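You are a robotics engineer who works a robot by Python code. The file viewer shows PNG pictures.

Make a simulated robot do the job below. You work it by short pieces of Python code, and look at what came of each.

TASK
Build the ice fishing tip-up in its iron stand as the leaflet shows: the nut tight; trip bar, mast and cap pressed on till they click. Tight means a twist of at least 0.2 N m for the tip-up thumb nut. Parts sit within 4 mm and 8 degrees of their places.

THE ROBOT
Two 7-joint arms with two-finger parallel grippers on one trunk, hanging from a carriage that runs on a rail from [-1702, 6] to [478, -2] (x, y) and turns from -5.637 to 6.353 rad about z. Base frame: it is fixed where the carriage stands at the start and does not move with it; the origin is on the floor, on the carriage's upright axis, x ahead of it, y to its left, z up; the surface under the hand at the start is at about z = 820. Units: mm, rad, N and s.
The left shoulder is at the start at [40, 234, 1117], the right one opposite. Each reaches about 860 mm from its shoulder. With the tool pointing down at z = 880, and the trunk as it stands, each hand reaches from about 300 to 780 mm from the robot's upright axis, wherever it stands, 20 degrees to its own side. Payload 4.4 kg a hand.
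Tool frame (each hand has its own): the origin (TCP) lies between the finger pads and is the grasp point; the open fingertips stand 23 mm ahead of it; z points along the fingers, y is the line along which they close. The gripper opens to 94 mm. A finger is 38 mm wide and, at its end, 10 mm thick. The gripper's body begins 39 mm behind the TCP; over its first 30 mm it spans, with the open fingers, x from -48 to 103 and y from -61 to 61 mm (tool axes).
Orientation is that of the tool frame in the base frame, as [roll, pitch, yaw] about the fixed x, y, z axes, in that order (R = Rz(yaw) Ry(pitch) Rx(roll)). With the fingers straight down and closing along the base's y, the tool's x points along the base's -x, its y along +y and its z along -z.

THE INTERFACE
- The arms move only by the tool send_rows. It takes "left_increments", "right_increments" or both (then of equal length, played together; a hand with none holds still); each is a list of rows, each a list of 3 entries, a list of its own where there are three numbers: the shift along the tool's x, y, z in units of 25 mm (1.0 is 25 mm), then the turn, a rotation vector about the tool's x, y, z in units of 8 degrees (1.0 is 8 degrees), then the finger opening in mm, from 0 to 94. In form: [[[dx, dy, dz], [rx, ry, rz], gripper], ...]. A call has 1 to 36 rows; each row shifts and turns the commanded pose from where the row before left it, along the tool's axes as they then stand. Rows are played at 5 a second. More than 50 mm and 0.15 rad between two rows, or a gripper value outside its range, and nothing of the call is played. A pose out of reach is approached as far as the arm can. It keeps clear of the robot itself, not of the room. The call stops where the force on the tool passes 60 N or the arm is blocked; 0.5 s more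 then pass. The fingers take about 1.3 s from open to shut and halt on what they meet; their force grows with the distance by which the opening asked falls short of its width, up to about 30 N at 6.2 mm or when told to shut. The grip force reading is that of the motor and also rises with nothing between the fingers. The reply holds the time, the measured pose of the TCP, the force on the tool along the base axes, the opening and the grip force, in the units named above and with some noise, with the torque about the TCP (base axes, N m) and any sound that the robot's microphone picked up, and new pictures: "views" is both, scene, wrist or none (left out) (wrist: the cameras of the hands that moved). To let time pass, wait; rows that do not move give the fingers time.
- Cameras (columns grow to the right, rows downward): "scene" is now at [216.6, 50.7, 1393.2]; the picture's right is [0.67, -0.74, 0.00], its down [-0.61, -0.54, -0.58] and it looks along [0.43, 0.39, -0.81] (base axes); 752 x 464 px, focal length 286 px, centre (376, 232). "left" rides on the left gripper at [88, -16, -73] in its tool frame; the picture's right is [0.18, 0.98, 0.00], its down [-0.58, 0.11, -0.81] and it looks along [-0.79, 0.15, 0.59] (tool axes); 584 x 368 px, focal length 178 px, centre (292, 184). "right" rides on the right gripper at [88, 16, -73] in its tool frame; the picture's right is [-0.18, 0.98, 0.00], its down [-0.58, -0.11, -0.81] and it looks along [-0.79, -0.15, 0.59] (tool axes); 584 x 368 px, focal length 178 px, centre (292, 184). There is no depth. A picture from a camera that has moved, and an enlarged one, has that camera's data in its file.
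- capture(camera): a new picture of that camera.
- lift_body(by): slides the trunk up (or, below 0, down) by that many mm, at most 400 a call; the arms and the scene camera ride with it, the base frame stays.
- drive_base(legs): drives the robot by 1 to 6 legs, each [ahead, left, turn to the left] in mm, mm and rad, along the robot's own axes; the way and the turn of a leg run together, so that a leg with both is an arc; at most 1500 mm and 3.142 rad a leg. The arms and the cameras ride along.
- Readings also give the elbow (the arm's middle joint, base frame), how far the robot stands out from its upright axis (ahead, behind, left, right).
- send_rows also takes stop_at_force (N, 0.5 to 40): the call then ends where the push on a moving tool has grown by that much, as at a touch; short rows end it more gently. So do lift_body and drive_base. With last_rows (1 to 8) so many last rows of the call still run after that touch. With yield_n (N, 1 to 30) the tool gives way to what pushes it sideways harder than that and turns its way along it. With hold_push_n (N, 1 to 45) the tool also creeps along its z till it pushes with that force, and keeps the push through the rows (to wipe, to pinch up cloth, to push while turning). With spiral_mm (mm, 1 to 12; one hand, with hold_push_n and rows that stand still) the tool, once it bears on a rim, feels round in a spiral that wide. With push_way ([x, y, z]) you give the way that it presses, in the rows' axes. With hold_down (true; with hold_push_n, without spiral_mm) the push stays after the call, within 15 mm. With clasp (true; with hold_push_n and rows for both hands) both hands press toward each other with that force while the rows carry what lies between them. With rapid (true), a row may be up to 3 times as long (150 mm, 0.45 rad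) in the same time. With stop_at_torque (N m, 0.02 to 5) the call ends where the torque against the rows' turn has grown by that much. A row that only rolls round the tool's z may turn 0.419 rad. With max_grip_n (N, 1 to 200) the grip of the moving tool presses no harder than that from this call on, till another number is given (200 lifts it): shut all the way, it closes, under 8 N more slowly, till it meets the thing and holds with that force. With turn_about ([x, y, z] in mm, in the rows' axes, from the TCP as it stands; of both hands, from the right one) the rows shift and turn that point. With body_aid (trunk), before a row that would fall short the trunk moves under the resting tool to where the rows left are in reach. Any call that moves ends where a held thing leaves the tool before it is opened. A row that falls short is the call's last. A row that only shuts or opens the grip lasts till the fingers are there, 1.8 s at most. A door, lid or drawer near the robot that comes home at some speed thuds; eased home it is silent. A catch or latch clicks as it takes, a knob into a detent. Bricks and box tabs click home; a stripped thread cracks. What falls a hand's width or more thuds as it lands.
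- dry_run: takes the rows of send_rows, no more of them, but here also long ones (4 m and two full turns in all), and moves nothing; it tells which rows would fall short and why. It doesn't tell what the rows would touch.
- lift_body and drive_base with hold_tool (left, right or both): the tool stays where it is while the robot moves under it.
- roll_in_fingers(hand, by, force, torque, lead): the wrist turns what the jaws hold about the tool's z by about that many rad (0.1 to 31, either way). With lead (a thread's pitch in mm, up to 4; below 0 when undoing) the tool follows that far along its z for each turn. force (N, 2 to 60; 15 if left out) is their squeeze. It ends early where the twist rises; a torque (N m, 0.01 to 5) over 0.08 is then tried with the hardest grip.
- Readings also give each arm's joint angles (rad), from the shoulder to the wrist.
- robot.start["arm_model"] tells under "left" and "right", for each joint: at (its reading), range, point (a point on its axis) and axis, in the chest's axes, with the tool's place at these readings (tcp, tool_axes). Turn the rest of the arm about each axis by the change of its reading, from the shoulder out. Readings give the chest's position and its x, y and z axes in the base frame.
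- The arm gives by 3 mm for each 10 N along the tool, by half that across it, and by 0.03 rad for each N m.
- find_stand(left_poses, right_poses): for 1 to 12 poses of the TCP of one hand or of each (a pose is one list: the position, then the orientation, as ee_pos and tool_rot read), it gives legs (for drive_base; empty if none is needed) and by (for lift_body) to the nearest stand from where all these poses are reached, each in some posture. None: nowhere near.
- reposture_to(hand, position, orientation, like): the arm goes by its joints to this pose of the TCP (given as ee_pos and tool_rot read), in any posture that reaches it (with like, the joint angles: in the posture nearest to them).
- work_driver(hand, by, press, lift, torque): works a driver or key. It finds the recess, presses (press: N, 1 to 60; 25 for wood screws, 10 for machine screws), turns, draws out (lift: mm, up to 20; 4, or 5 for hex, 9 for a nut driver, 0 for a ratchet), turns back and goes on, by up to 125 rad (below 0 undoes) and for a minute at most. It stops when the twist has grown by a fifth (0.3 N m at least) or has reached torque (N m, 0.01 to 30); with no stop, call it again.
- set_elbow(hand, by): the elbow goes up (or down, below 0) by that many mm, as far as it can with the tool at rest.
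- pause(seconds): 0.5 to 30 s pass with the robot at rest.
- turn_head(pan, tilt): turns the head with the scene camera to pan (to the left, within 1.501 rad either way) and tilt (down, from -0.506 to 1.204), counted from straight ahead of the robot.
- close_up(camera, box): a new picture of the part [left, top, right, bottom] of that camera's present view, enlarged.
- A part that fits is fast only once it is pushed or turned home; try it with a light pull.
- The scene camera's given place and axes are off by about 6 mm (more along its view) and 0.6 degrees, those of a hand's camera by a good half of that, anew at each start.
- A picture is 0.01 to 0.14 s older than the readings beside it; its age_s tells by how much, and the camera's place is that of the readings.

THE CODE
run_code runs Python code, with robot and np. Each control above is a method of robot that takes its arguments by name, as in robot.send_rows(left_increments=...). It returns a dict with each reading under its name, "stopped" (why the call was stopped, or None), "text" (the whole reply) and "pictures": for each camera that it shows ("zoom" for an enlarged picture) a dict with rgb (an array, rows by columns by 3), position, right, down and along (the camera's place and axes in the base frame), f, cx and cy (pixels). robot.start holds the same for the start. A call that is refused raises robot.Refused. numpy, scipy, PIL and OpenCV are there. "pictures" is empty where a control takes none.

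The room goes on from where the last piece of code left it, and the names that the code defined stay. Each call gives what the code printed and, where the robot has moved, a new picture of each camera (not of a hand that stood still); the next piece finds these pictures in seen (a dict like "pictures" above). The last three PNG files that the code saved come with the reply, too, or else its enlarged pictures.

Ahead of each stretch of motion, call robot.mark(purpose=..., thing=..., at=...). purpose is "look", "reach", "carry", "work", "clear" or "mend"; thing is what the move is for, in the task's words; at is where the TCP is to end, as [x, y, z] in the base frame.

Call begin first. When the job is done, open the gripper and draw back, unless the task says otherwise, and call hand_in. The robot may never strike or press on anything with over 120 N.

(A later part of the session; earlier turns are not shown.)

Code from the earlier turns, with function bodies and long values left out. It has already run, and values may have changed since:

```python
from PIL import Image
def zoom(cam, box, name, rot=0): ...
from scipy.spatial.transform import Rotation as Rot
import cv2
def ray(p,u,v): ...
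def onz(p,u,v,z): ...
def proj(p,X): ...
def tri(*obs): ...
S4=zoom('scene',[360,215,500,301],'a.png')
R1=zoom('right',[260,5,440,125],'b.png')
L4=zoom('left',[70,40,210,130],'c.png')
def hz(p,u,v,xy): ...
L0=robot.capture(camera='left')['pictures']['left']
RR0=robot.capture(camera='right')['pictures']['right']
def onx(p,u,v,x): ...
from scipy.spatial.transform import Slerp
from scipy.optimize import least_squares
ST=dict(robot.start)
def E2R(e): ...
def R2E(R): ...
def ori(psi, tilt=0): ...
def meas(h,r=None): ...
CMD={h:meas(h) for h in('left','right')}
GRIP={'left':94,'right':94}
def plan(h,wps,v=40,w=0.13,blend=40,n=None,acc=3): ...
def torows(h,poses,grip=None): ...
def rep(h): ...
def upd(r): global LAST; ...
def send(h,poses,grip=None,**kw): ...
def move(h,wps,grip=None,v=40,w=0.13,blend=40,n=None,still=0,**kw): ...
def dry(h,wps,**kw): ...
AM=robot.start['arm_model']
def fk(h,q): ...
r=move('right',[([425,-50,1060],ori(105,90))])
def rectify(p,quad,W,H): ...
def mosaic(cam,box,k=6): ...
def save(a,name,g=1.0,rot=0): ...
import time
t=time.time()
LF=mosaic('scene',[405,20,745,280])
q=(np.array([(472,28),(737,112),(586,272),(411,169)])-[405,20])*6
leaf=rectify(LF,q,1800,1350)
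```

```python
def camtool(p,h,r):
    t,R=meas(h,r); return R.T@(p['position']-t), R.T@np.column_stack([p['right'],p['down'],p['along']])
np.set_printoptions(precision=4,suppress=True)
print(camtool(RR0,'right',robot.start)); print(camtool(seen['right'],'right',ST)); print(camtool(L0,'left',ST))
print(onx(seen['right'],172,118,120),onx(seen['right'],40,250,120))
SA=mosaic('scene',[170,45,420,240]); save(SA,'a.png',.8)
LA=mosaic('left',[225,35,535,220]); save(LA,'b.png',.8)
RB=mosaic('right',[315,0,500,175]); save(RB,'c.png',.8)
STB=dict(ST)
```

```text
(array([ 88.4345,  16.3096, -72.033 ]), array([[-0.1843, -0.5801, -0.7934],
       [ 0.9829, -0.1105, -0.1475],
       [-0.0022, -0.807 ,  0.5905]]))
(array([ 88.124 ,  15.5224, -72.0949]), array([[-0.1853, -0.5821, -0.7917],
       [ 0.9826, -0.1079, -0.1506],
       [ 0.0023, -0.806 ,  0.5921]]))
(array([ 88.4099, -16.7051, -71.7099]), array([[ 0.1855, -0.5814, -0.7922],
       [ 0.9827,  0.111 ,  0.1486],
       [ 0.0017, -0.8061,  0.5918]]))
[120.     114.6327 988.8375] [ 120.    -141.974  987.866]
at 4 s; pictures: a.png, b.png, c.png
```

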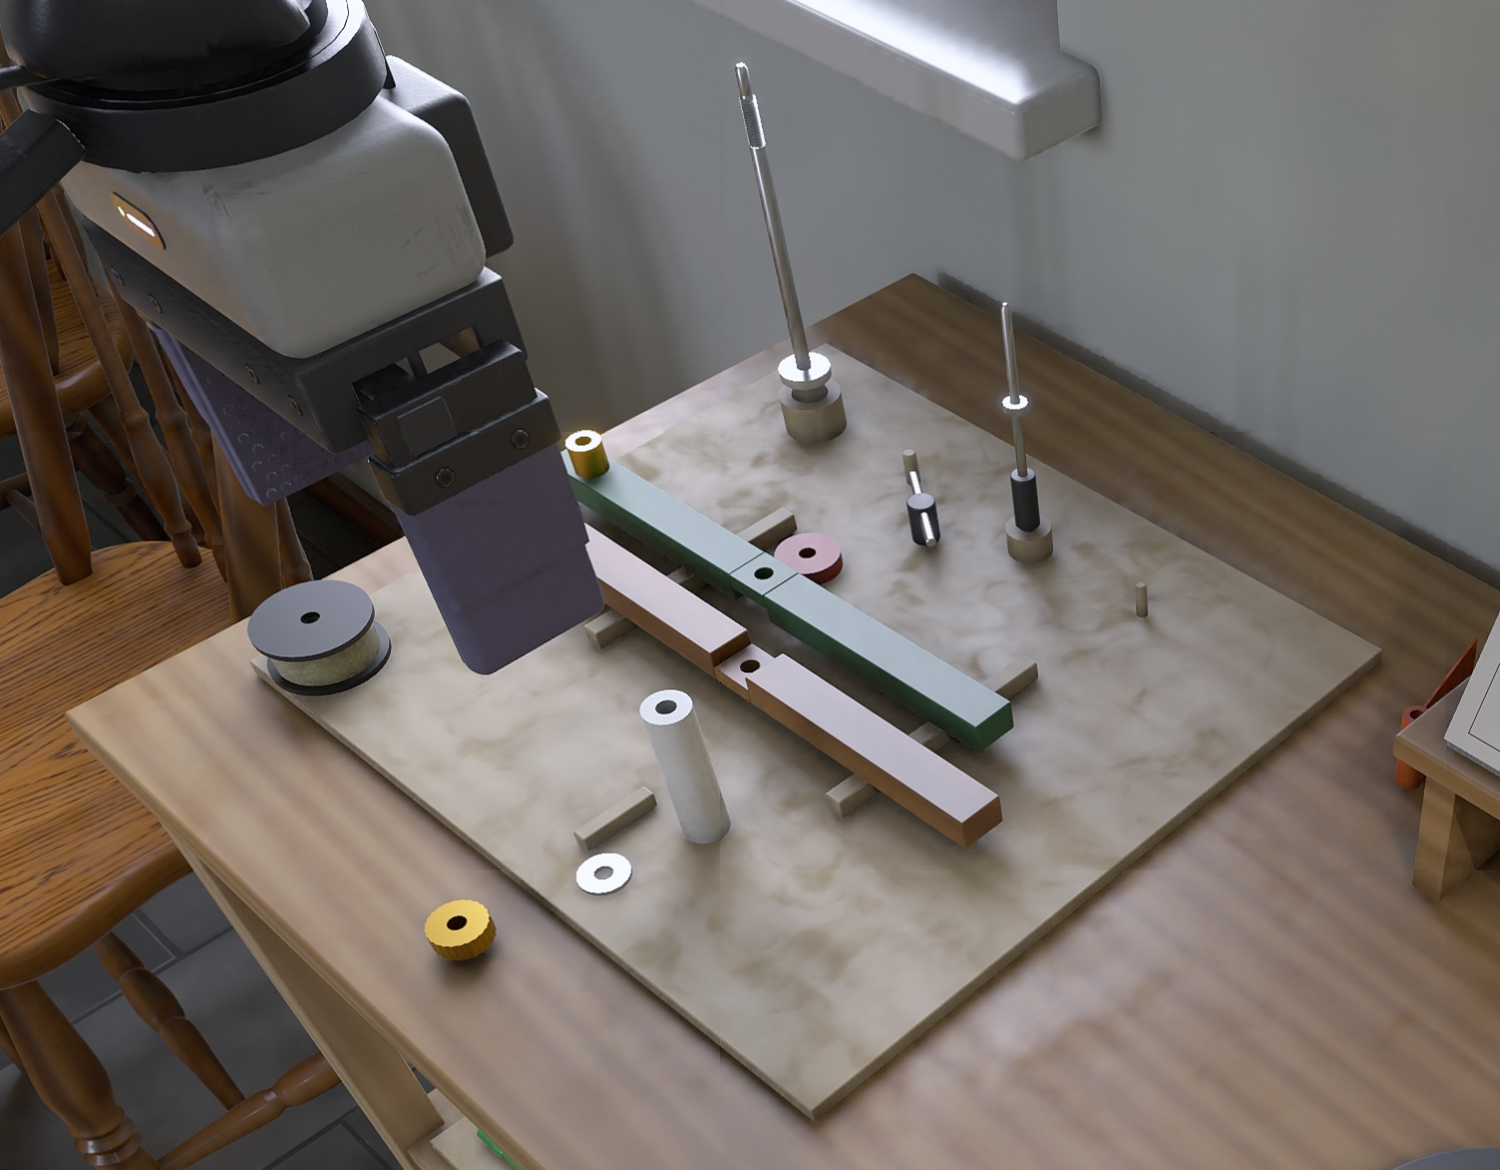

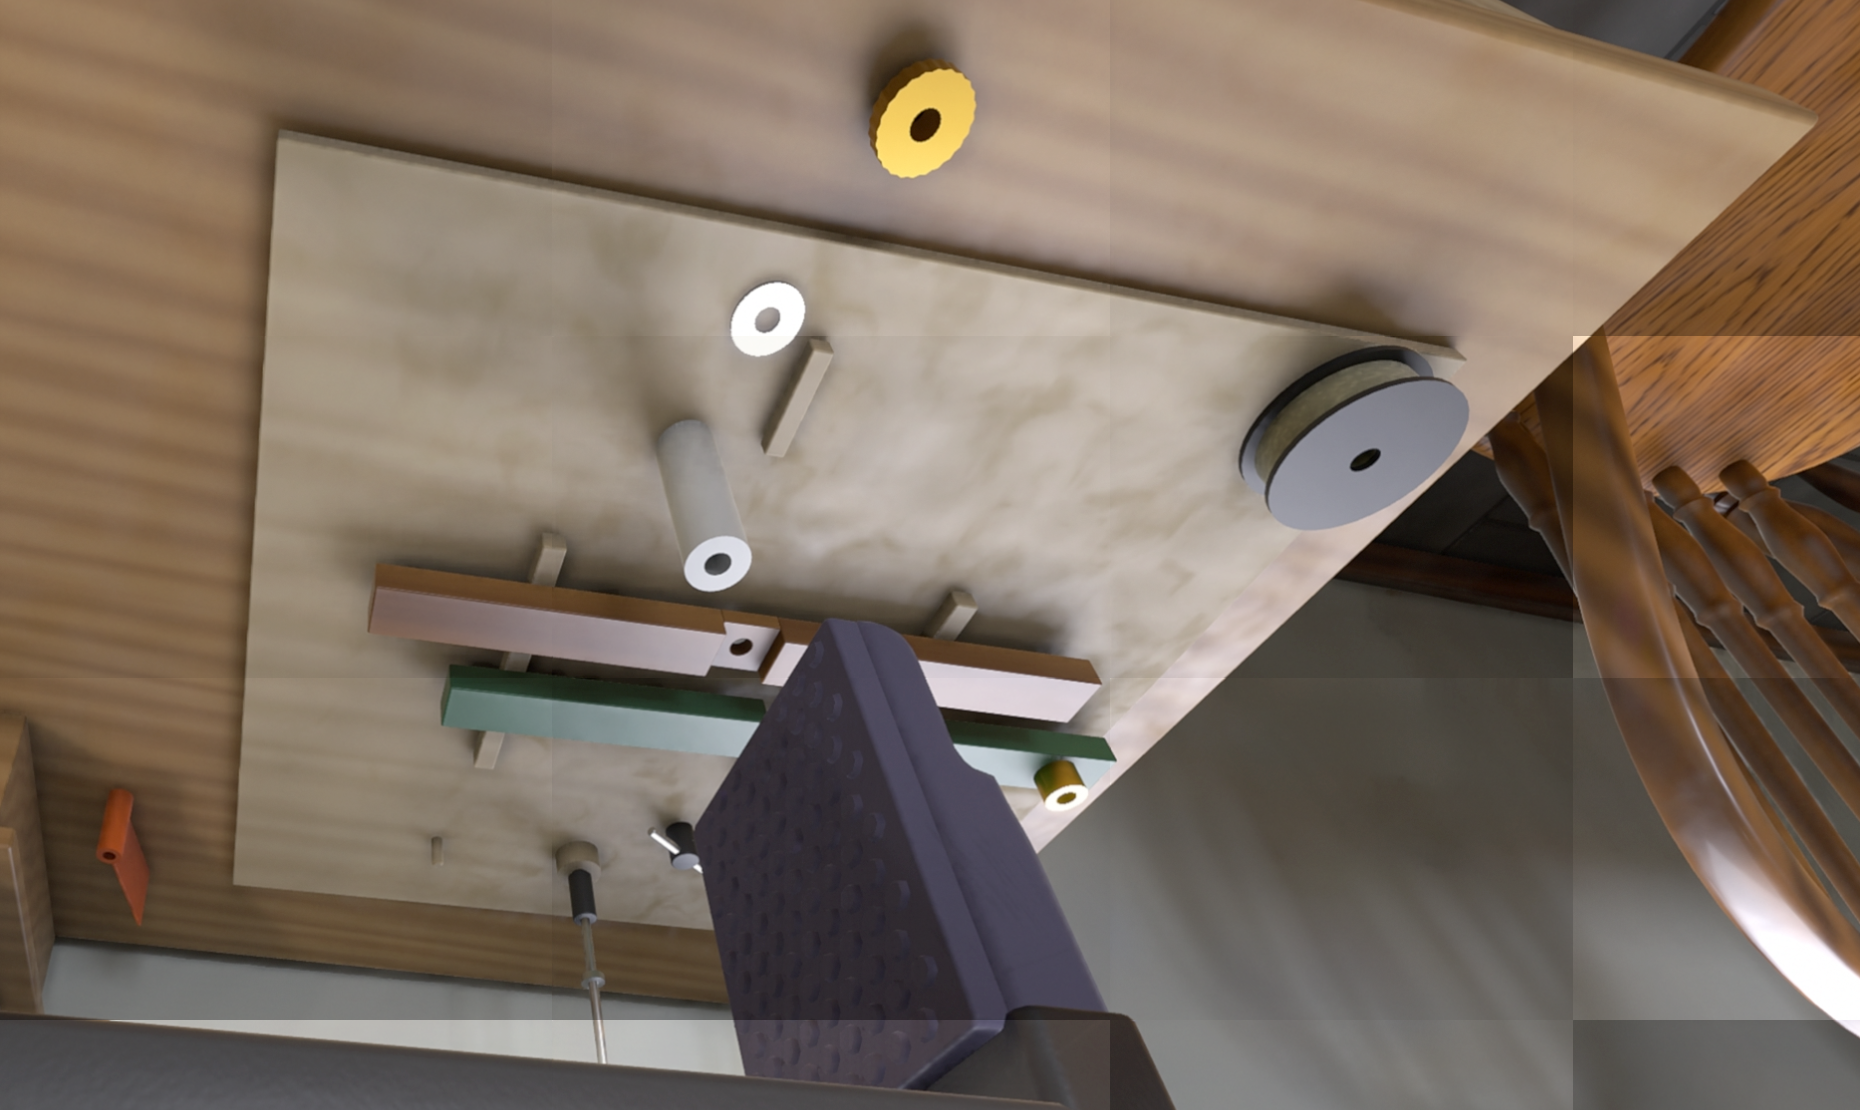

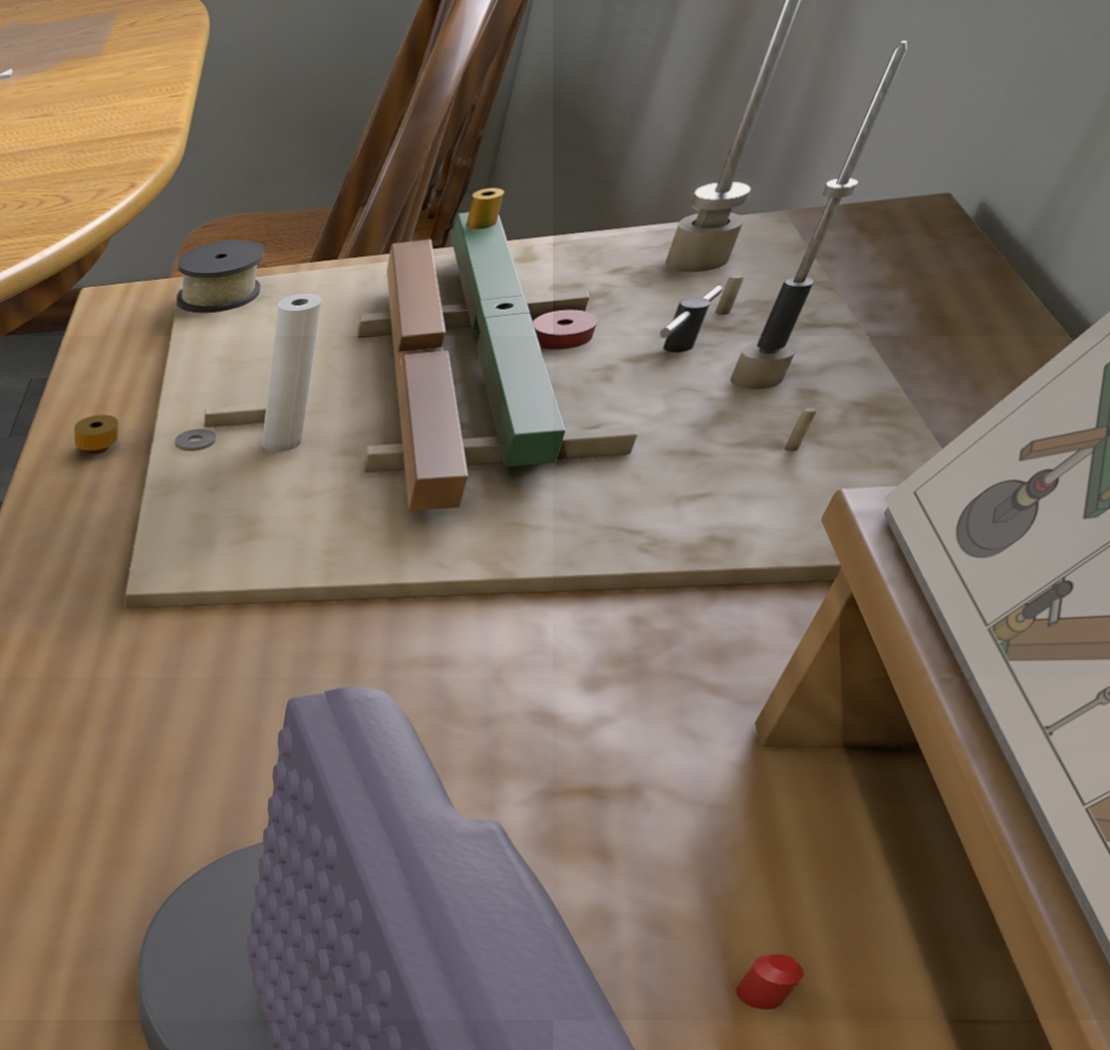

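```python
OBS=[]  # (cam, viewid, pic, name, u, v, sigma)
def add(cam,vid,p,d,s=1.0):
    q={k:v for k,v in p.items() if k!='rgb'}
    for n,(u,v) in d.items(): OBS.append((cam,vid,q,n,u,v,s))
add('scene','s0',SA,dict(nut=(457,923),washer=(603.5,873),tube=(666,707),spool=(310.5,617.5),brownhole=(750,666.5),greenhole=(764,573.5),red=(807,553),brass=(583.5,440.5),mcol=(1015,401),mtop=(1004.5,304),scol=(804,369),peg=(1141.5,585),peg2=(909.5,453),trip=(921.5,501),bFR=(813,1109),bBR=(1381,651),bFL=(250,662),bBL=(826,344),flag=(1416,714),brF=(964,822),brB=(1000,797),grF=(977,724),grB=(1012,701)))
add('left','l0',LA,dict(nut=(925.5,124),washer=(767.5,319.5),tube=(717,564),spool=(1365,459.5),brownhole=(741,646),brass=(1066.5,797.5),mcol=(594,982),peg=(437.5,864),trip=(686,861),bFR=(278,138),bBR=(233,884),bFL=(1467,360),flag=(108,855.5),brF=(375,587),brB=(368,631),grF=(449,688),grB=(442,724)))
add('right','r1',RB,dict(nut=(96,425),washer=(195.5,438),tube=(299.5,301.5),spool=(221,256),greenhole=(505,306),red=(565,322),brass=(488.5,193),mcol=(842,184),mtop=(904,43),scol=(723,190),peg=(809,411),peg2=(736,278),trip=(694,303),bFR=(127,595),bBL=(787,211),brF=(414,479),brB=(467,476),grF=(514,433),grB=(565,430),cap=(779,965)))
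add('scene','s0',S4,dict(k1=(323,207),k2=(357,218),k3=(348,247),k4=(313,235),cap=(475,53)))
add('right','r0',R1,dict(k4=(297,106),k1=(304,138),k2=(275,156),k3=(266,125),cap=(284,341)))
add('left','l0',L4,dict(k3=(217,238),k4=(245,236),k1=(267,264),k2=(240,267)))
CAL={c:np.zeros(6) for c in('scene','left','right')};PT={};VE={}
def cor(p,c,e=None):
    x=CAL[c] if isinstance(c,str) else c
    if e is not None: x=x+e
    M=np.column_stack([p['right'],p['down'],p['along']]);q=dict(p)
    q['position']=p['position']+M@x[:3];M=M@Rot.from_rotvec(x[3:]).as_matrix()
    q['right'],q['down'],q['along']=M.T;return q
EXTRA=[lambda P:[(P['bFR'][2]-P[k][2])/.3 for k in('bBR','bFL','bBL')]+list((P['mcol']-P['mtop'])[:2]/1)]
def ba(verbose=True):
    names=sorted({o[3] for o in OBS});vids=sorted({o[1] for o in OBS});cams=list(CAL)
    names=[n for n in names if len({o[1] for o in OBS if o[3]==n})>1];ob=[o for o in OBS if o[3] in names]
    x0=np.r_[np.concatenate([CAL[c] for c in cams]),np.zeros(6*len(vids)),np.concatenate([tri(*[(cor(o[2],o[0]),o[4],o[5]) for o in ob if o[3]==n])[0] for n in names])]
    pri={'scene':np.r_[4,4,8,[.007]*3],'left':np.r_[2.2,2.2,4,[.004]*3],'right':np.r_[2.2,2.2,4,[.004]*3]}
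    def un(x): return {c:x[6*i:6*i+6] for i,c in enumerate(cams)},{v:x[18+6*i:24+6*i] for i,v in enumerate(vids)},dict(zip(names,x[18+6*len(vids):].reshape(-1,3)))
    def f(x):
        C,V,P=un(x);r=[];cache={}
        for c,vid,p,n,u,v,s in ob:
            if id(p) not in cache: cache[id(p)]=cor(p,C[c],V[vid])
            r+=list((proj(cache[id(p)],P[n])-[u,v])/s)
        for c in cams:r+=list(C[c]/pri[c])
        for v in vids:r+=list(V[v]/np.r_[[.3]*3,[.001]*3])
        for e in EXTRA:r+=list(e(P))
        return np.array(r)
    s=least_squares(f,x0,x_scale='jac',loss='soft_l1',f_scale=2);C,V,P=un(s.x);CAL.update(C);PT.update(P);VE.update(V)
    sd=un(np.sqrt(np.diag(np.linalg.inv(s.jac.T@s.jac))))
    for c in cams:print(c,C[c],'+-',sd[0][c])
    e=s.fun[:2*len(ob)].reshape(-1,2);print('rms',np.sqrt((e**2).mean()),[(o[1],o[3],x.round(1)) for o,x in zip(ob,e) if np.abs(x).max()>2])
    if verbose:
        for n in names:print(n,P[n].round(1),sd[2][n].round(1))
        for v in vids: print(v,V[v])
ba()
```

```text
scene [-1.3643  2.7286 -5.604  -0.0064  0.0055 -0.0046] +- [1.6581 1.6038 3.0767 0.0026 0.0026 0.0026]
left [ 0.045   0.0748  1.5219  0.0027 -0.0003  0.0048] +- [2.0407 1.355  2.1988 0.0025 0.0028 0.0028]
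right [ 0.2065 -1.4142 -1.0883 -0.0023  0.0022  0.0007] +- [1.6735 1.2778 1.8992 0.0023 0.0025 0.0024]
rms 0.5781880581529845 [('s0', 'grF', array([-0.1,  2.5]))]
bBL [765.2 863.9 830. ] [3.3 5.3 2. ]
bBR [773.2 449.2 829.9] [2.7 2.5 2. ]
bFL [390.1 856.  829.9] [2.2 4.9 2. ]
bFR [399.4 441.2 829.9] [1.5 2.3 2. ]
brB [557.6 494.1 855. ] [1.7 2.5 1.8]
brF [534.6 493.1 856. ] [1.7 2.5 1.8]
brass [581.7 826.7 871.2] [2.5 4.6 2.1]
brownhole [542.6 651.8 847.7] [2.1 3.4 2.2]
cap [642.6 191.1 835.9] [1.9 1.6 2.1]
flag [716.8 386.1 863. ] [2.4 2.2 2.1]
grB [604.1 535.2 855.1] [1.9 2.8 1.8]
grF [580.9 533.4 856.5] [1.8 2.7 1.8]
greenhole [586.9 693.3 854.9] [2.2 4.  2.1]
k1 [512.9 185.5 867.9] [1.6 1.5 2.2]
k2 [517.2 172.2 868.6] [1.6 1.5 2.3]
k3 [504.8 167.6 866.7] [1.6 1.5 2.3]
k4 [500.5 181.3 866.5] [1.5 1.5 2.3]
mcol [712.7 637.3 912.9] [2.4 3.3 1.7]
mtop [712.9 637.4 962.4] [2.4 3.4 1.5]
nut [359.1 626.6 836.2] [1.8 3.2 2.2]
peg [713.6 556.9 846.6] [2.4 3.  1.9]
peg2 [710.5 726.6 845.6] [2.8 4.3 2.2]
red [625.  711.6 836.8] [2.4 4.1 2.2]
scol [708.  804.6 864.1] [3.  4.9 2.2]
spool [418.7 829.2 853.8] [2.2 4.9 2.5]
trip [682.2 684.7 850.6] [2.5 3.7 2. ]
tube [470.4 599.  901. ] [1.7 3.  1.8]
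washer [420.8 608.1 832.3] [1.7 3.1 2.1]
l0 [ 0.0008  0.0014  0.0084  0.0002 -0.      0.0003]
r0 [-0.0138 -0.0072 -0.0002 -0.      0.0002 -0.0001]
r1 [ 0.0177 -0.0178 -0.0059 -0.0001 -0.      0.0002]
s0 [-0.0076  0.0145 -0.0074 -0.0001  0.0001 -0.0001]
at 4 s; pictures: none, as the robot has not moved
```

```python
q=np.array(ST['left_joint angles'])
for j4 in(0.035,0.3,0.5,0.7,2.3,2.4,2.51):
    q2=q.copy();q2[3]=j4;pts=fk('left',q2)[2];print(j4,np.linalg.norm(pts[5]-pts[1]))
def ik(h,p,R,q0,chest):
    rg=np.array(AM[h]['range'])
    def f(q):
        t,Q,pts=fk(h,q);return np.r_[t+chest-p,200*Rot.from_matrix(Q@R.T).as_rotvec(),1.0*(q-q0)]
    s=least_squares(f,np.clip(q0,rg[:,0]+.051,rg[:,1]-.051),bounds=(rg[:,0]+.05,rg[:,1]-.05));return s.x,np.linalg.norm(s.fun[:6])
def chain(h,seq,chest,q=None):
    q=np.array(ST[h+'_joint angles']) if q is None else q;chest=np.array(chest,float)
    for n,p,R in seq:
        t,Q,_=fk(h,q);t=t+chest;sl=Slerp([0,1],Rot.from_matrix([Q,R]));em=0
        for s in np.linspace(.1,1,10): q,e=ik(h,t+(np.array(p)-t)*s,sl(s).as_matrix(),q,chest);em=max(em,e)
        print('%-10s'%n,q.round(2),'err %.1f max %.1f'%(e,em),'elbow',(fk(h,q)[2][3]+chest).round())
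seq=[('via',[550,650,1080],ori(280,20)),('spindle',[708,805,985],ori(365,60)),('place',[509,177,990],ori(293,60)),('spool',[419,829,850],ori(350,40)),('place',[509,177,920],ori(270,40)),('red',[622,712,855],ori(360,40)),('place',[509,177,930],ori(270,40)),('tube',[470,599,890],ori(320,40)),('place',[509,177,970],ori(270,40)),('brown',[543,652,862],ori(271)),('place',[509,177,1000],ori(199)),('green',[587,693,862],ori(271)),('place',[509,177,1000],ori(289)),('trip',[682,685,860],ori(240)),('mast',[713,637,940],ori(240)),('place',[463,310,1100],ori(200))]
for x0 in(140,170):
    print(x0);chain('left',seq,[x0,0,1117])
```

```text
0.035 701.010168280621
0.3 701.538841721713
0.5 693.8258509913117
0.7 679.2151413764051
2.3 345.8641723431148
2.4 315.19699269264777
2.51 280.6669089906433
140
via        [-0.21  2.03 -0.13  1.26  2.46 -1.47  1.36] err 0.0 max 0.0 elbow [ 244.  571. 1270.]
spindle    [-1.1   1.86  0.64  0.87  2.81 -0.45  2.13] err 20.4 max 20.4 elbow [ 303.  588. 1151.]
place      [-0.75  2.07  0.41  2.46  1.69  0.    2.95] err 6.5 max 6.5 elbow [ 330.  558. 1236.]
spool      [-0.7   1.18  0.83  1.01  1.91 -1.14  1.98] err 0.0 max 0.0 elbow [ 118.  590. 1011.]
place      [-1.1   2.12  0.75  2.32  1.95 -0.49  2.43] err 0.0 max 0.0 elbow [ 381.  543. 1193.]
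red        [-1.1   1.68  0.6   1.27  2.18 -0.45  2.57] err 0.0 max 0.0 elbow [ 243.  605. 1120.]
place      [-1.1   2.1   0.79  2.33  1.96 -0.53  2.45] err 0.0 max 0.0 elbow [ 376.  546. 1191.]
tube       [-1.    1.13  0.97  1.78  1.9  -1.12  2.14] err 0.0 max 0.0 elbow [  74.  584. 1027.]
place      [-1.1   2.04  0.94  2.34  1.99 -0.66  2.5 ] err 0.0 max 0.0 elbow [ 360.  557. 1187.]
brown      [-1.09  1.64  0.78  1.48  1.64 -1.27  1.54] err 0.0 max 0.0 elbow [ 234.  606. 1120.]
place      [-1.03  2.35  1.11  2.33  1.8  -1.28  1.74] err 0.0 max 0.0 elbow [ 430.  482. 1249.]
green      [-1.1   1.87  0.57  1.16  1.94 -1.14  1.33] err 0.0 max 0.0 elbow [ 305.  587. 1151.]
place      [-0.67  2.52  0.63  2.29  2.1  -0.9   2.95] err 26.4 max 26.4 elbow [ 394.  439. 1348.]
trip       [-1.1   2.3   0.    1.    2.71 -0.86  0.53] err 30.1 max 30.1 elbow [ 416.  514. 1202.]
mast       [-1.1   2.43  0.    0.84  2.81 -1.11  0.54] err 2.4 max 2.4 elbow [ 447.  478. 1218.]
place      [-0.01  2.52  0.09  2.36  2.37 -0.99  0.94] err 0.0 max 0.0 elbow [ 215.  451. 1422.]
170
via        [-0.01  2.01 -0.28  1.35  2.42 -1.47  1.38] err 0.0 max 0.0 elbow [ 242.  576. 1270.]
spindle    [-1.1   1.79  0.69  0.89  2.81 -0.49  2.06] err 6.3 max 6.3 elbow [ 311.  596. 1141.]
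place      [-1.1   1.84  0.85  2.46  1.88 -0.28  2.69] err 28.8 max 28.8 elbow [ 328.  589. 1154.]
spool      [-0.94  1.17  0.93  1.05  2.05 -1.1   1.92] err 0.0 max 0.0 elbow [ 123.  589. 1029.]
place      [-1.1   2.07  0.74  2.41  1.8  -0.49  2.57] err 0.0 max 0.0 elbow [ 396.  554. 1185.]
red        [-1.03  1.55  0.63  1.36  1.97 -0.52  2.68] err 0.0 max 0.0 elbow [ 232.  609. 1101.]
place      [-1.1   2.05  0.78  2.42  1.82 -0.53  2.57] err 0.0 max 0.0 elbow [ 391.  557. 1184.]
tube       [-1.04  1.05  1.04  1.83  1.89 -1.16  2.12] err 0.0 max 0.0 elbow [  77.  572. 1021.]
place      [-1.1   1.99  0.95  2.44  1.9  -0.67  2.59] err 0.0 max 0.0 elbow [ 374.  567. 1180.]
brown      [-1.1   1.54  0.85  1.56  1.56 -1.33  1.55] err 0.0 max 0.0 elbow [ 229.  610. 1103.]
place      [-1.06  2.32  1.16  2.42  1.78 -1.31  1.83] err 0.0 max 0.0 elbow [ 456.  490. 1240.]
green      [-1.1   1.73  0.71  1.27  1.77 -1.21  1.38] err 0.0 max 0.0 elbow [ 292.  601. 1132.]
place      [-0.6   2.52  0.58  2.38  2.12 -0.85  2.95] err 31.9 max 31.9 elbow [ 408.  440. 1362.]
trip       [-1.1   2.27  0.    1.    2.69 -0.9   0.51] err 12.2 max 12.2 elbow [ 438.  522. 1198.]
mast       [-0.99  2.38 -0.02  1.    2.71 -1.05  0.59] err 0.0 max 0.0 elbow [ 453.  494. 1239.]
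place      [ 0.08  2.52  0.04  2.44  2.37 -0.99  0.95] err 0.0 max 0.0 elbow [ 217.  453. 1423.]
at 4 s; pictures: none, as the robot has not moved
```

```python
seq=[('spindle',[708,805,985],ori(372,60)),('place',[509,177,990],ori(300,60)),('place',[509,177,990],ori(210,60)),('spool',[419,829,850],ori(370,40)),('place',[509,177,1030],ori(280,40)),('place',[509,177,920],ori(280,40)),('red',[622,712,855],ori(360,40)),('place',[509,177,930],ori(280,40)),('tube',[470,599,890],ori(340,40)),('place',[509,177,970],ori(280,40)),('brown',[543,652,862],ori(271)),('place',[509,177,1000],ori(199)),('green',[587,693,862],ori(271)),('place',[509,177,1000],ori(289)),('trip',[682,685,860],ori(415,15)),('mast',[713,637,940],ori(380,10)),('place',[463,310,1100],ori(289))]
for x0 in(130,):
    print(x0);chain('left',seq,[x0,0,1117],np.array([1.2,1.0,-1.2,1.0,-1.2,.7,0]))
print(robot.find_stand(left_poses=[[708,805,985,*R2E(ori(375,60))],[509,177,990,*R2E(ori(303,60))],[682,685,860,*R2E(ori(55))],[509,177,1000,*R2E(ori(289))]]))
```

```text
130
spindle    [ 1.18  1.25 -1.09  0.74 -1.21  0.6  -0.62] err 0.0 max 0.0 elbow [ 308.  582. 1076.]
place      [ 1.03  1.29 -1.16  2.46 -1.82  0.57  0.11] err 12.0 max 12.0 elbow [ 289.  586. 1061.]
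place      [ 1.1   0.82 -1.07  1.89 -0.76  1.76 -1.42] err 0.0 max 0.0 elbow [ 422.  490. 1006.]
spool      [ 0.76  1.79 -1.55  1.21 -0.2   0.48 -1.26] err 0.0 max 0.0 elbow [ 136.  607. 1155.]
place      [-0.51  2.35  0.38  2.36 -0.5   0.36 -0.98] err 0.0 max 0.0 elbow [ 327.  494. 1339.]
place      [-0.83  2.4   0.34  2.34 -0.62  0.09 -1.08] err 0.0 max 0.0 elbow [ 399.  481. 1285.]
red        [-0.89  1.86  0.12  1.24 -0.33  0.34 -0.98] err 0.0 max 0.0 elbow [ 275.  593. 1162.]
place      [-0.8   2.4   0.33  2.35 -0.53  0.1  -1.15] err 0.0 max 0.0 elbow [ 393.  480. 1294.]
tube       [ 0.39  1.98 -1.13  1.9  -0.29  0.3  -1.37] err 0.0 max 0.0 elbow [ 136.  589. 1236.]
place      [-0.66  2.4   0.32  2.37 -0.4   0.18 -1.2 ] err 0.0 max 0.0 elbow [ 368.  479. 1322.]
brown      [-0.71  2.12 -0.2   1.44 -0.8   0.78 -1.86] err 0.0 max 0.0 elbow [ 317.  558. 1240.]
place      [-0.76  2.52  0.75  2.3  -1.2   0.99 -1.52] err 0.0 max 0.0 elbow [ 404.  436. 1331.]
green      [-1.06  1.96  0.4   1.12 -1.04  1.07 -1.87] err 0.0 max 0.0 elbow [ 317.  577. 1167.]
place      [-0.76  2.52  0.75  2.3  -1.2   0.99  0.05] err 0.0 max 0.0 elbow [ 404.  436. 1331.]
trip       [-1.1   2.32  0.    1.06 -0.64  0.64  0.63] err 12.2 max 12.2 elbow [ 412.  509. 1204.]
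mast       [-1.05  2.3   0.23  0.97 -0.67  0.95  0.01] err 0.0 max 0.0 elbow [ 406.  508. 1219.]
place      [-0.08  2.35  0.23  2.33 -0.9   1.14 -0.5 ] err 0.0 max 0.0 elbow [ 222.  496. 1382.]
{'stopped': None, 'text': 'legs: None\nby: None', 'legs': None, 'by': None, 'pictures': {}}
at 4 s; pictures: scene
```

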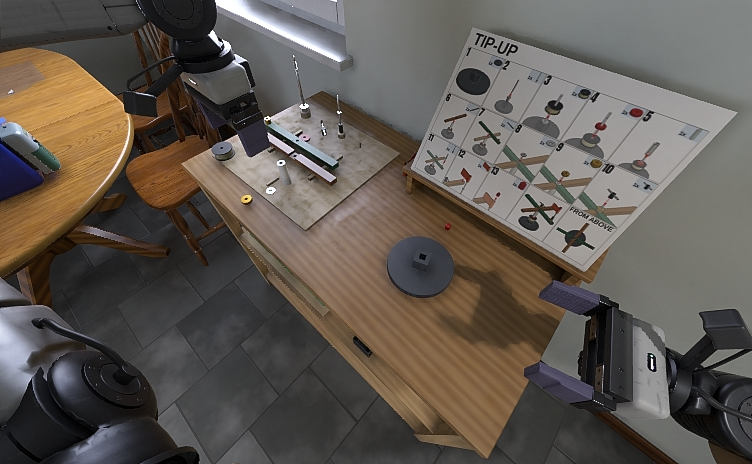

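```python
def fs(*ps,h='left'):
    r=robot.find_stand(**{h+'_poses':[[*map(float,p),*map(float,R2E(R))] for p,R in ps]});return r['legs'],r['by']
st=[509,177]
print('spindle',fs(([708,805,985],ori(372,60))))
print('spindle',fs(([708,805,985],ori(420,60))))
print('spindle+place210',fs(([708,805,985],ori(372,60)),(st+[990],ori(210,60))))
print('spindle420+place258',fs(([708,805,985],ori(420,60)),(st+[990],ori(258,60))))
print('spindle420+place258+vert',fs(([708,805,985],ori(420,60)),(st+[990],ori(258,60)),(st+[1000],ori(289)),(st+[1000],ori(199))))
print('green',fs(([587,693,862],ori(271)),(st+[1000],ori(289))))
print('red',fs(([622,712,855],ori(360,40)),(st+[1030],ori(260,40)),(st+[920],ori(260,40))))
print('trip',fs(([682,685,860],ori(415,15)),(st+[1020],ori(289,15))))
print('trip',fs(([682,685,860],ori(415,30)),(st+[1020],ori(289,30))))
print('trip0',fs(([682,685,860],ori(415,0))))
print('mast',fs(([713,637,900],ori(400,30)),([463,310,1060],ori(200,30))))
print('cap',fs(([643,191,845],ori(0,20)),([463,310,1130],ori(289,20))))
```

```text
spindle ([[378.6, -1.4, 0.0]], 0.0)
spindle ([[303.6, -1.1, 0.0]], 0.0)
spindle+place210 ([[303.6, -1.1, 0.0]], 0.0)
spindle420+place258 ([[228.6, -0.9, 0.0]], 0.0)
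spindle420+place258+vert ([[228.6, -0.9, 0.0]], -100.0)
green ([[228.6, -0.9, 0.0]], -100.0)
red ([[153.7, -0.6, 0.0]], -100.0)
trip ([[153.7, -0.6, 0.0], [0.0, 0.0, -0.262]], -100.0)
trip ([[153.7, -0.6, 0.0]], -100.0)
trip0 ([[303.6, -1.1, 0.0]], -100.0)
mast ([[228.6, -0.9, 0.0]], 0.0)
cap ([], 0.0)
at 4 s; pictures: scene
```

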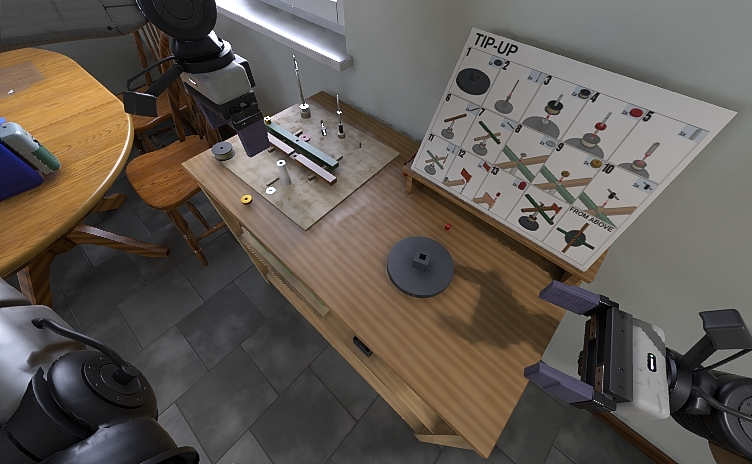

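```python
robot.mark(purpose='reach',thing='spindle',at=[708,805,985])
r=upd(robot.drive_base(legs=[[165,0,0]]));print(r['text'])
for h in CMD: CMD[h]=meas(h)
SB=mosaic('scene',[110,50,440,400]); save(SB,'a.png',.8)
LB=mosaic('left',[195,0,490,200]); save(LB,'b.png',.8)
RC=mosaic('right',[225,0,400,210]); save(RC,'c.png',.8)
```

```text
time: 6.0
left_ee_pos: [524.8, 470.6, 1131.0]
left_tool_rot: [3.141, 0.0, -3.138]
left_ft_force: [-0.9, 0.2, 0.5]
left_moment: [0.01, -0.01, 0.0]
left_gripper_width: 94.2
left_grip_force: 0.1
left_joint angles: [0.148, 2.035, 0.024, 1.995, 2.065, -1.541, 0.387]
left_elbow: [213.3, 567.3, 1286.4]
right_ee_pos: [593.3, -49.4, 1059.7]
right_tool_rot: [1.653, -1.566, -2.96]
right_ft_force: [-0.7, -1.1, 0.1]
right_moment: [-0.01, -0.01, -0.04]
right_gripper_width: 93.8
right_grip_force: 0.2
right_joint angles: [1.04, 0.768, -1.052, 2.005, -0.579, 0.771, -1.189]
right_elbow: [467.3, -472.6, 981.3]
trunk travel left (down, up): [-333.0, 437.0]
robot x, y, heading: [170.8, -0.3, -0.004]
stands out: [525.0, 94.0, 649.0, 553.0]
chest position: [168.5, 0.0, 1115.8]
chest axes: [[1.0, 0.0038, -0.0004], [-0.0038, 1.0, 0.0], [0.0004, 0.0, 1.0]]
head pan, tilt: [0.731, 0.951]
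at 6 s; pictures: scene, right, left, b.png, c.png
```

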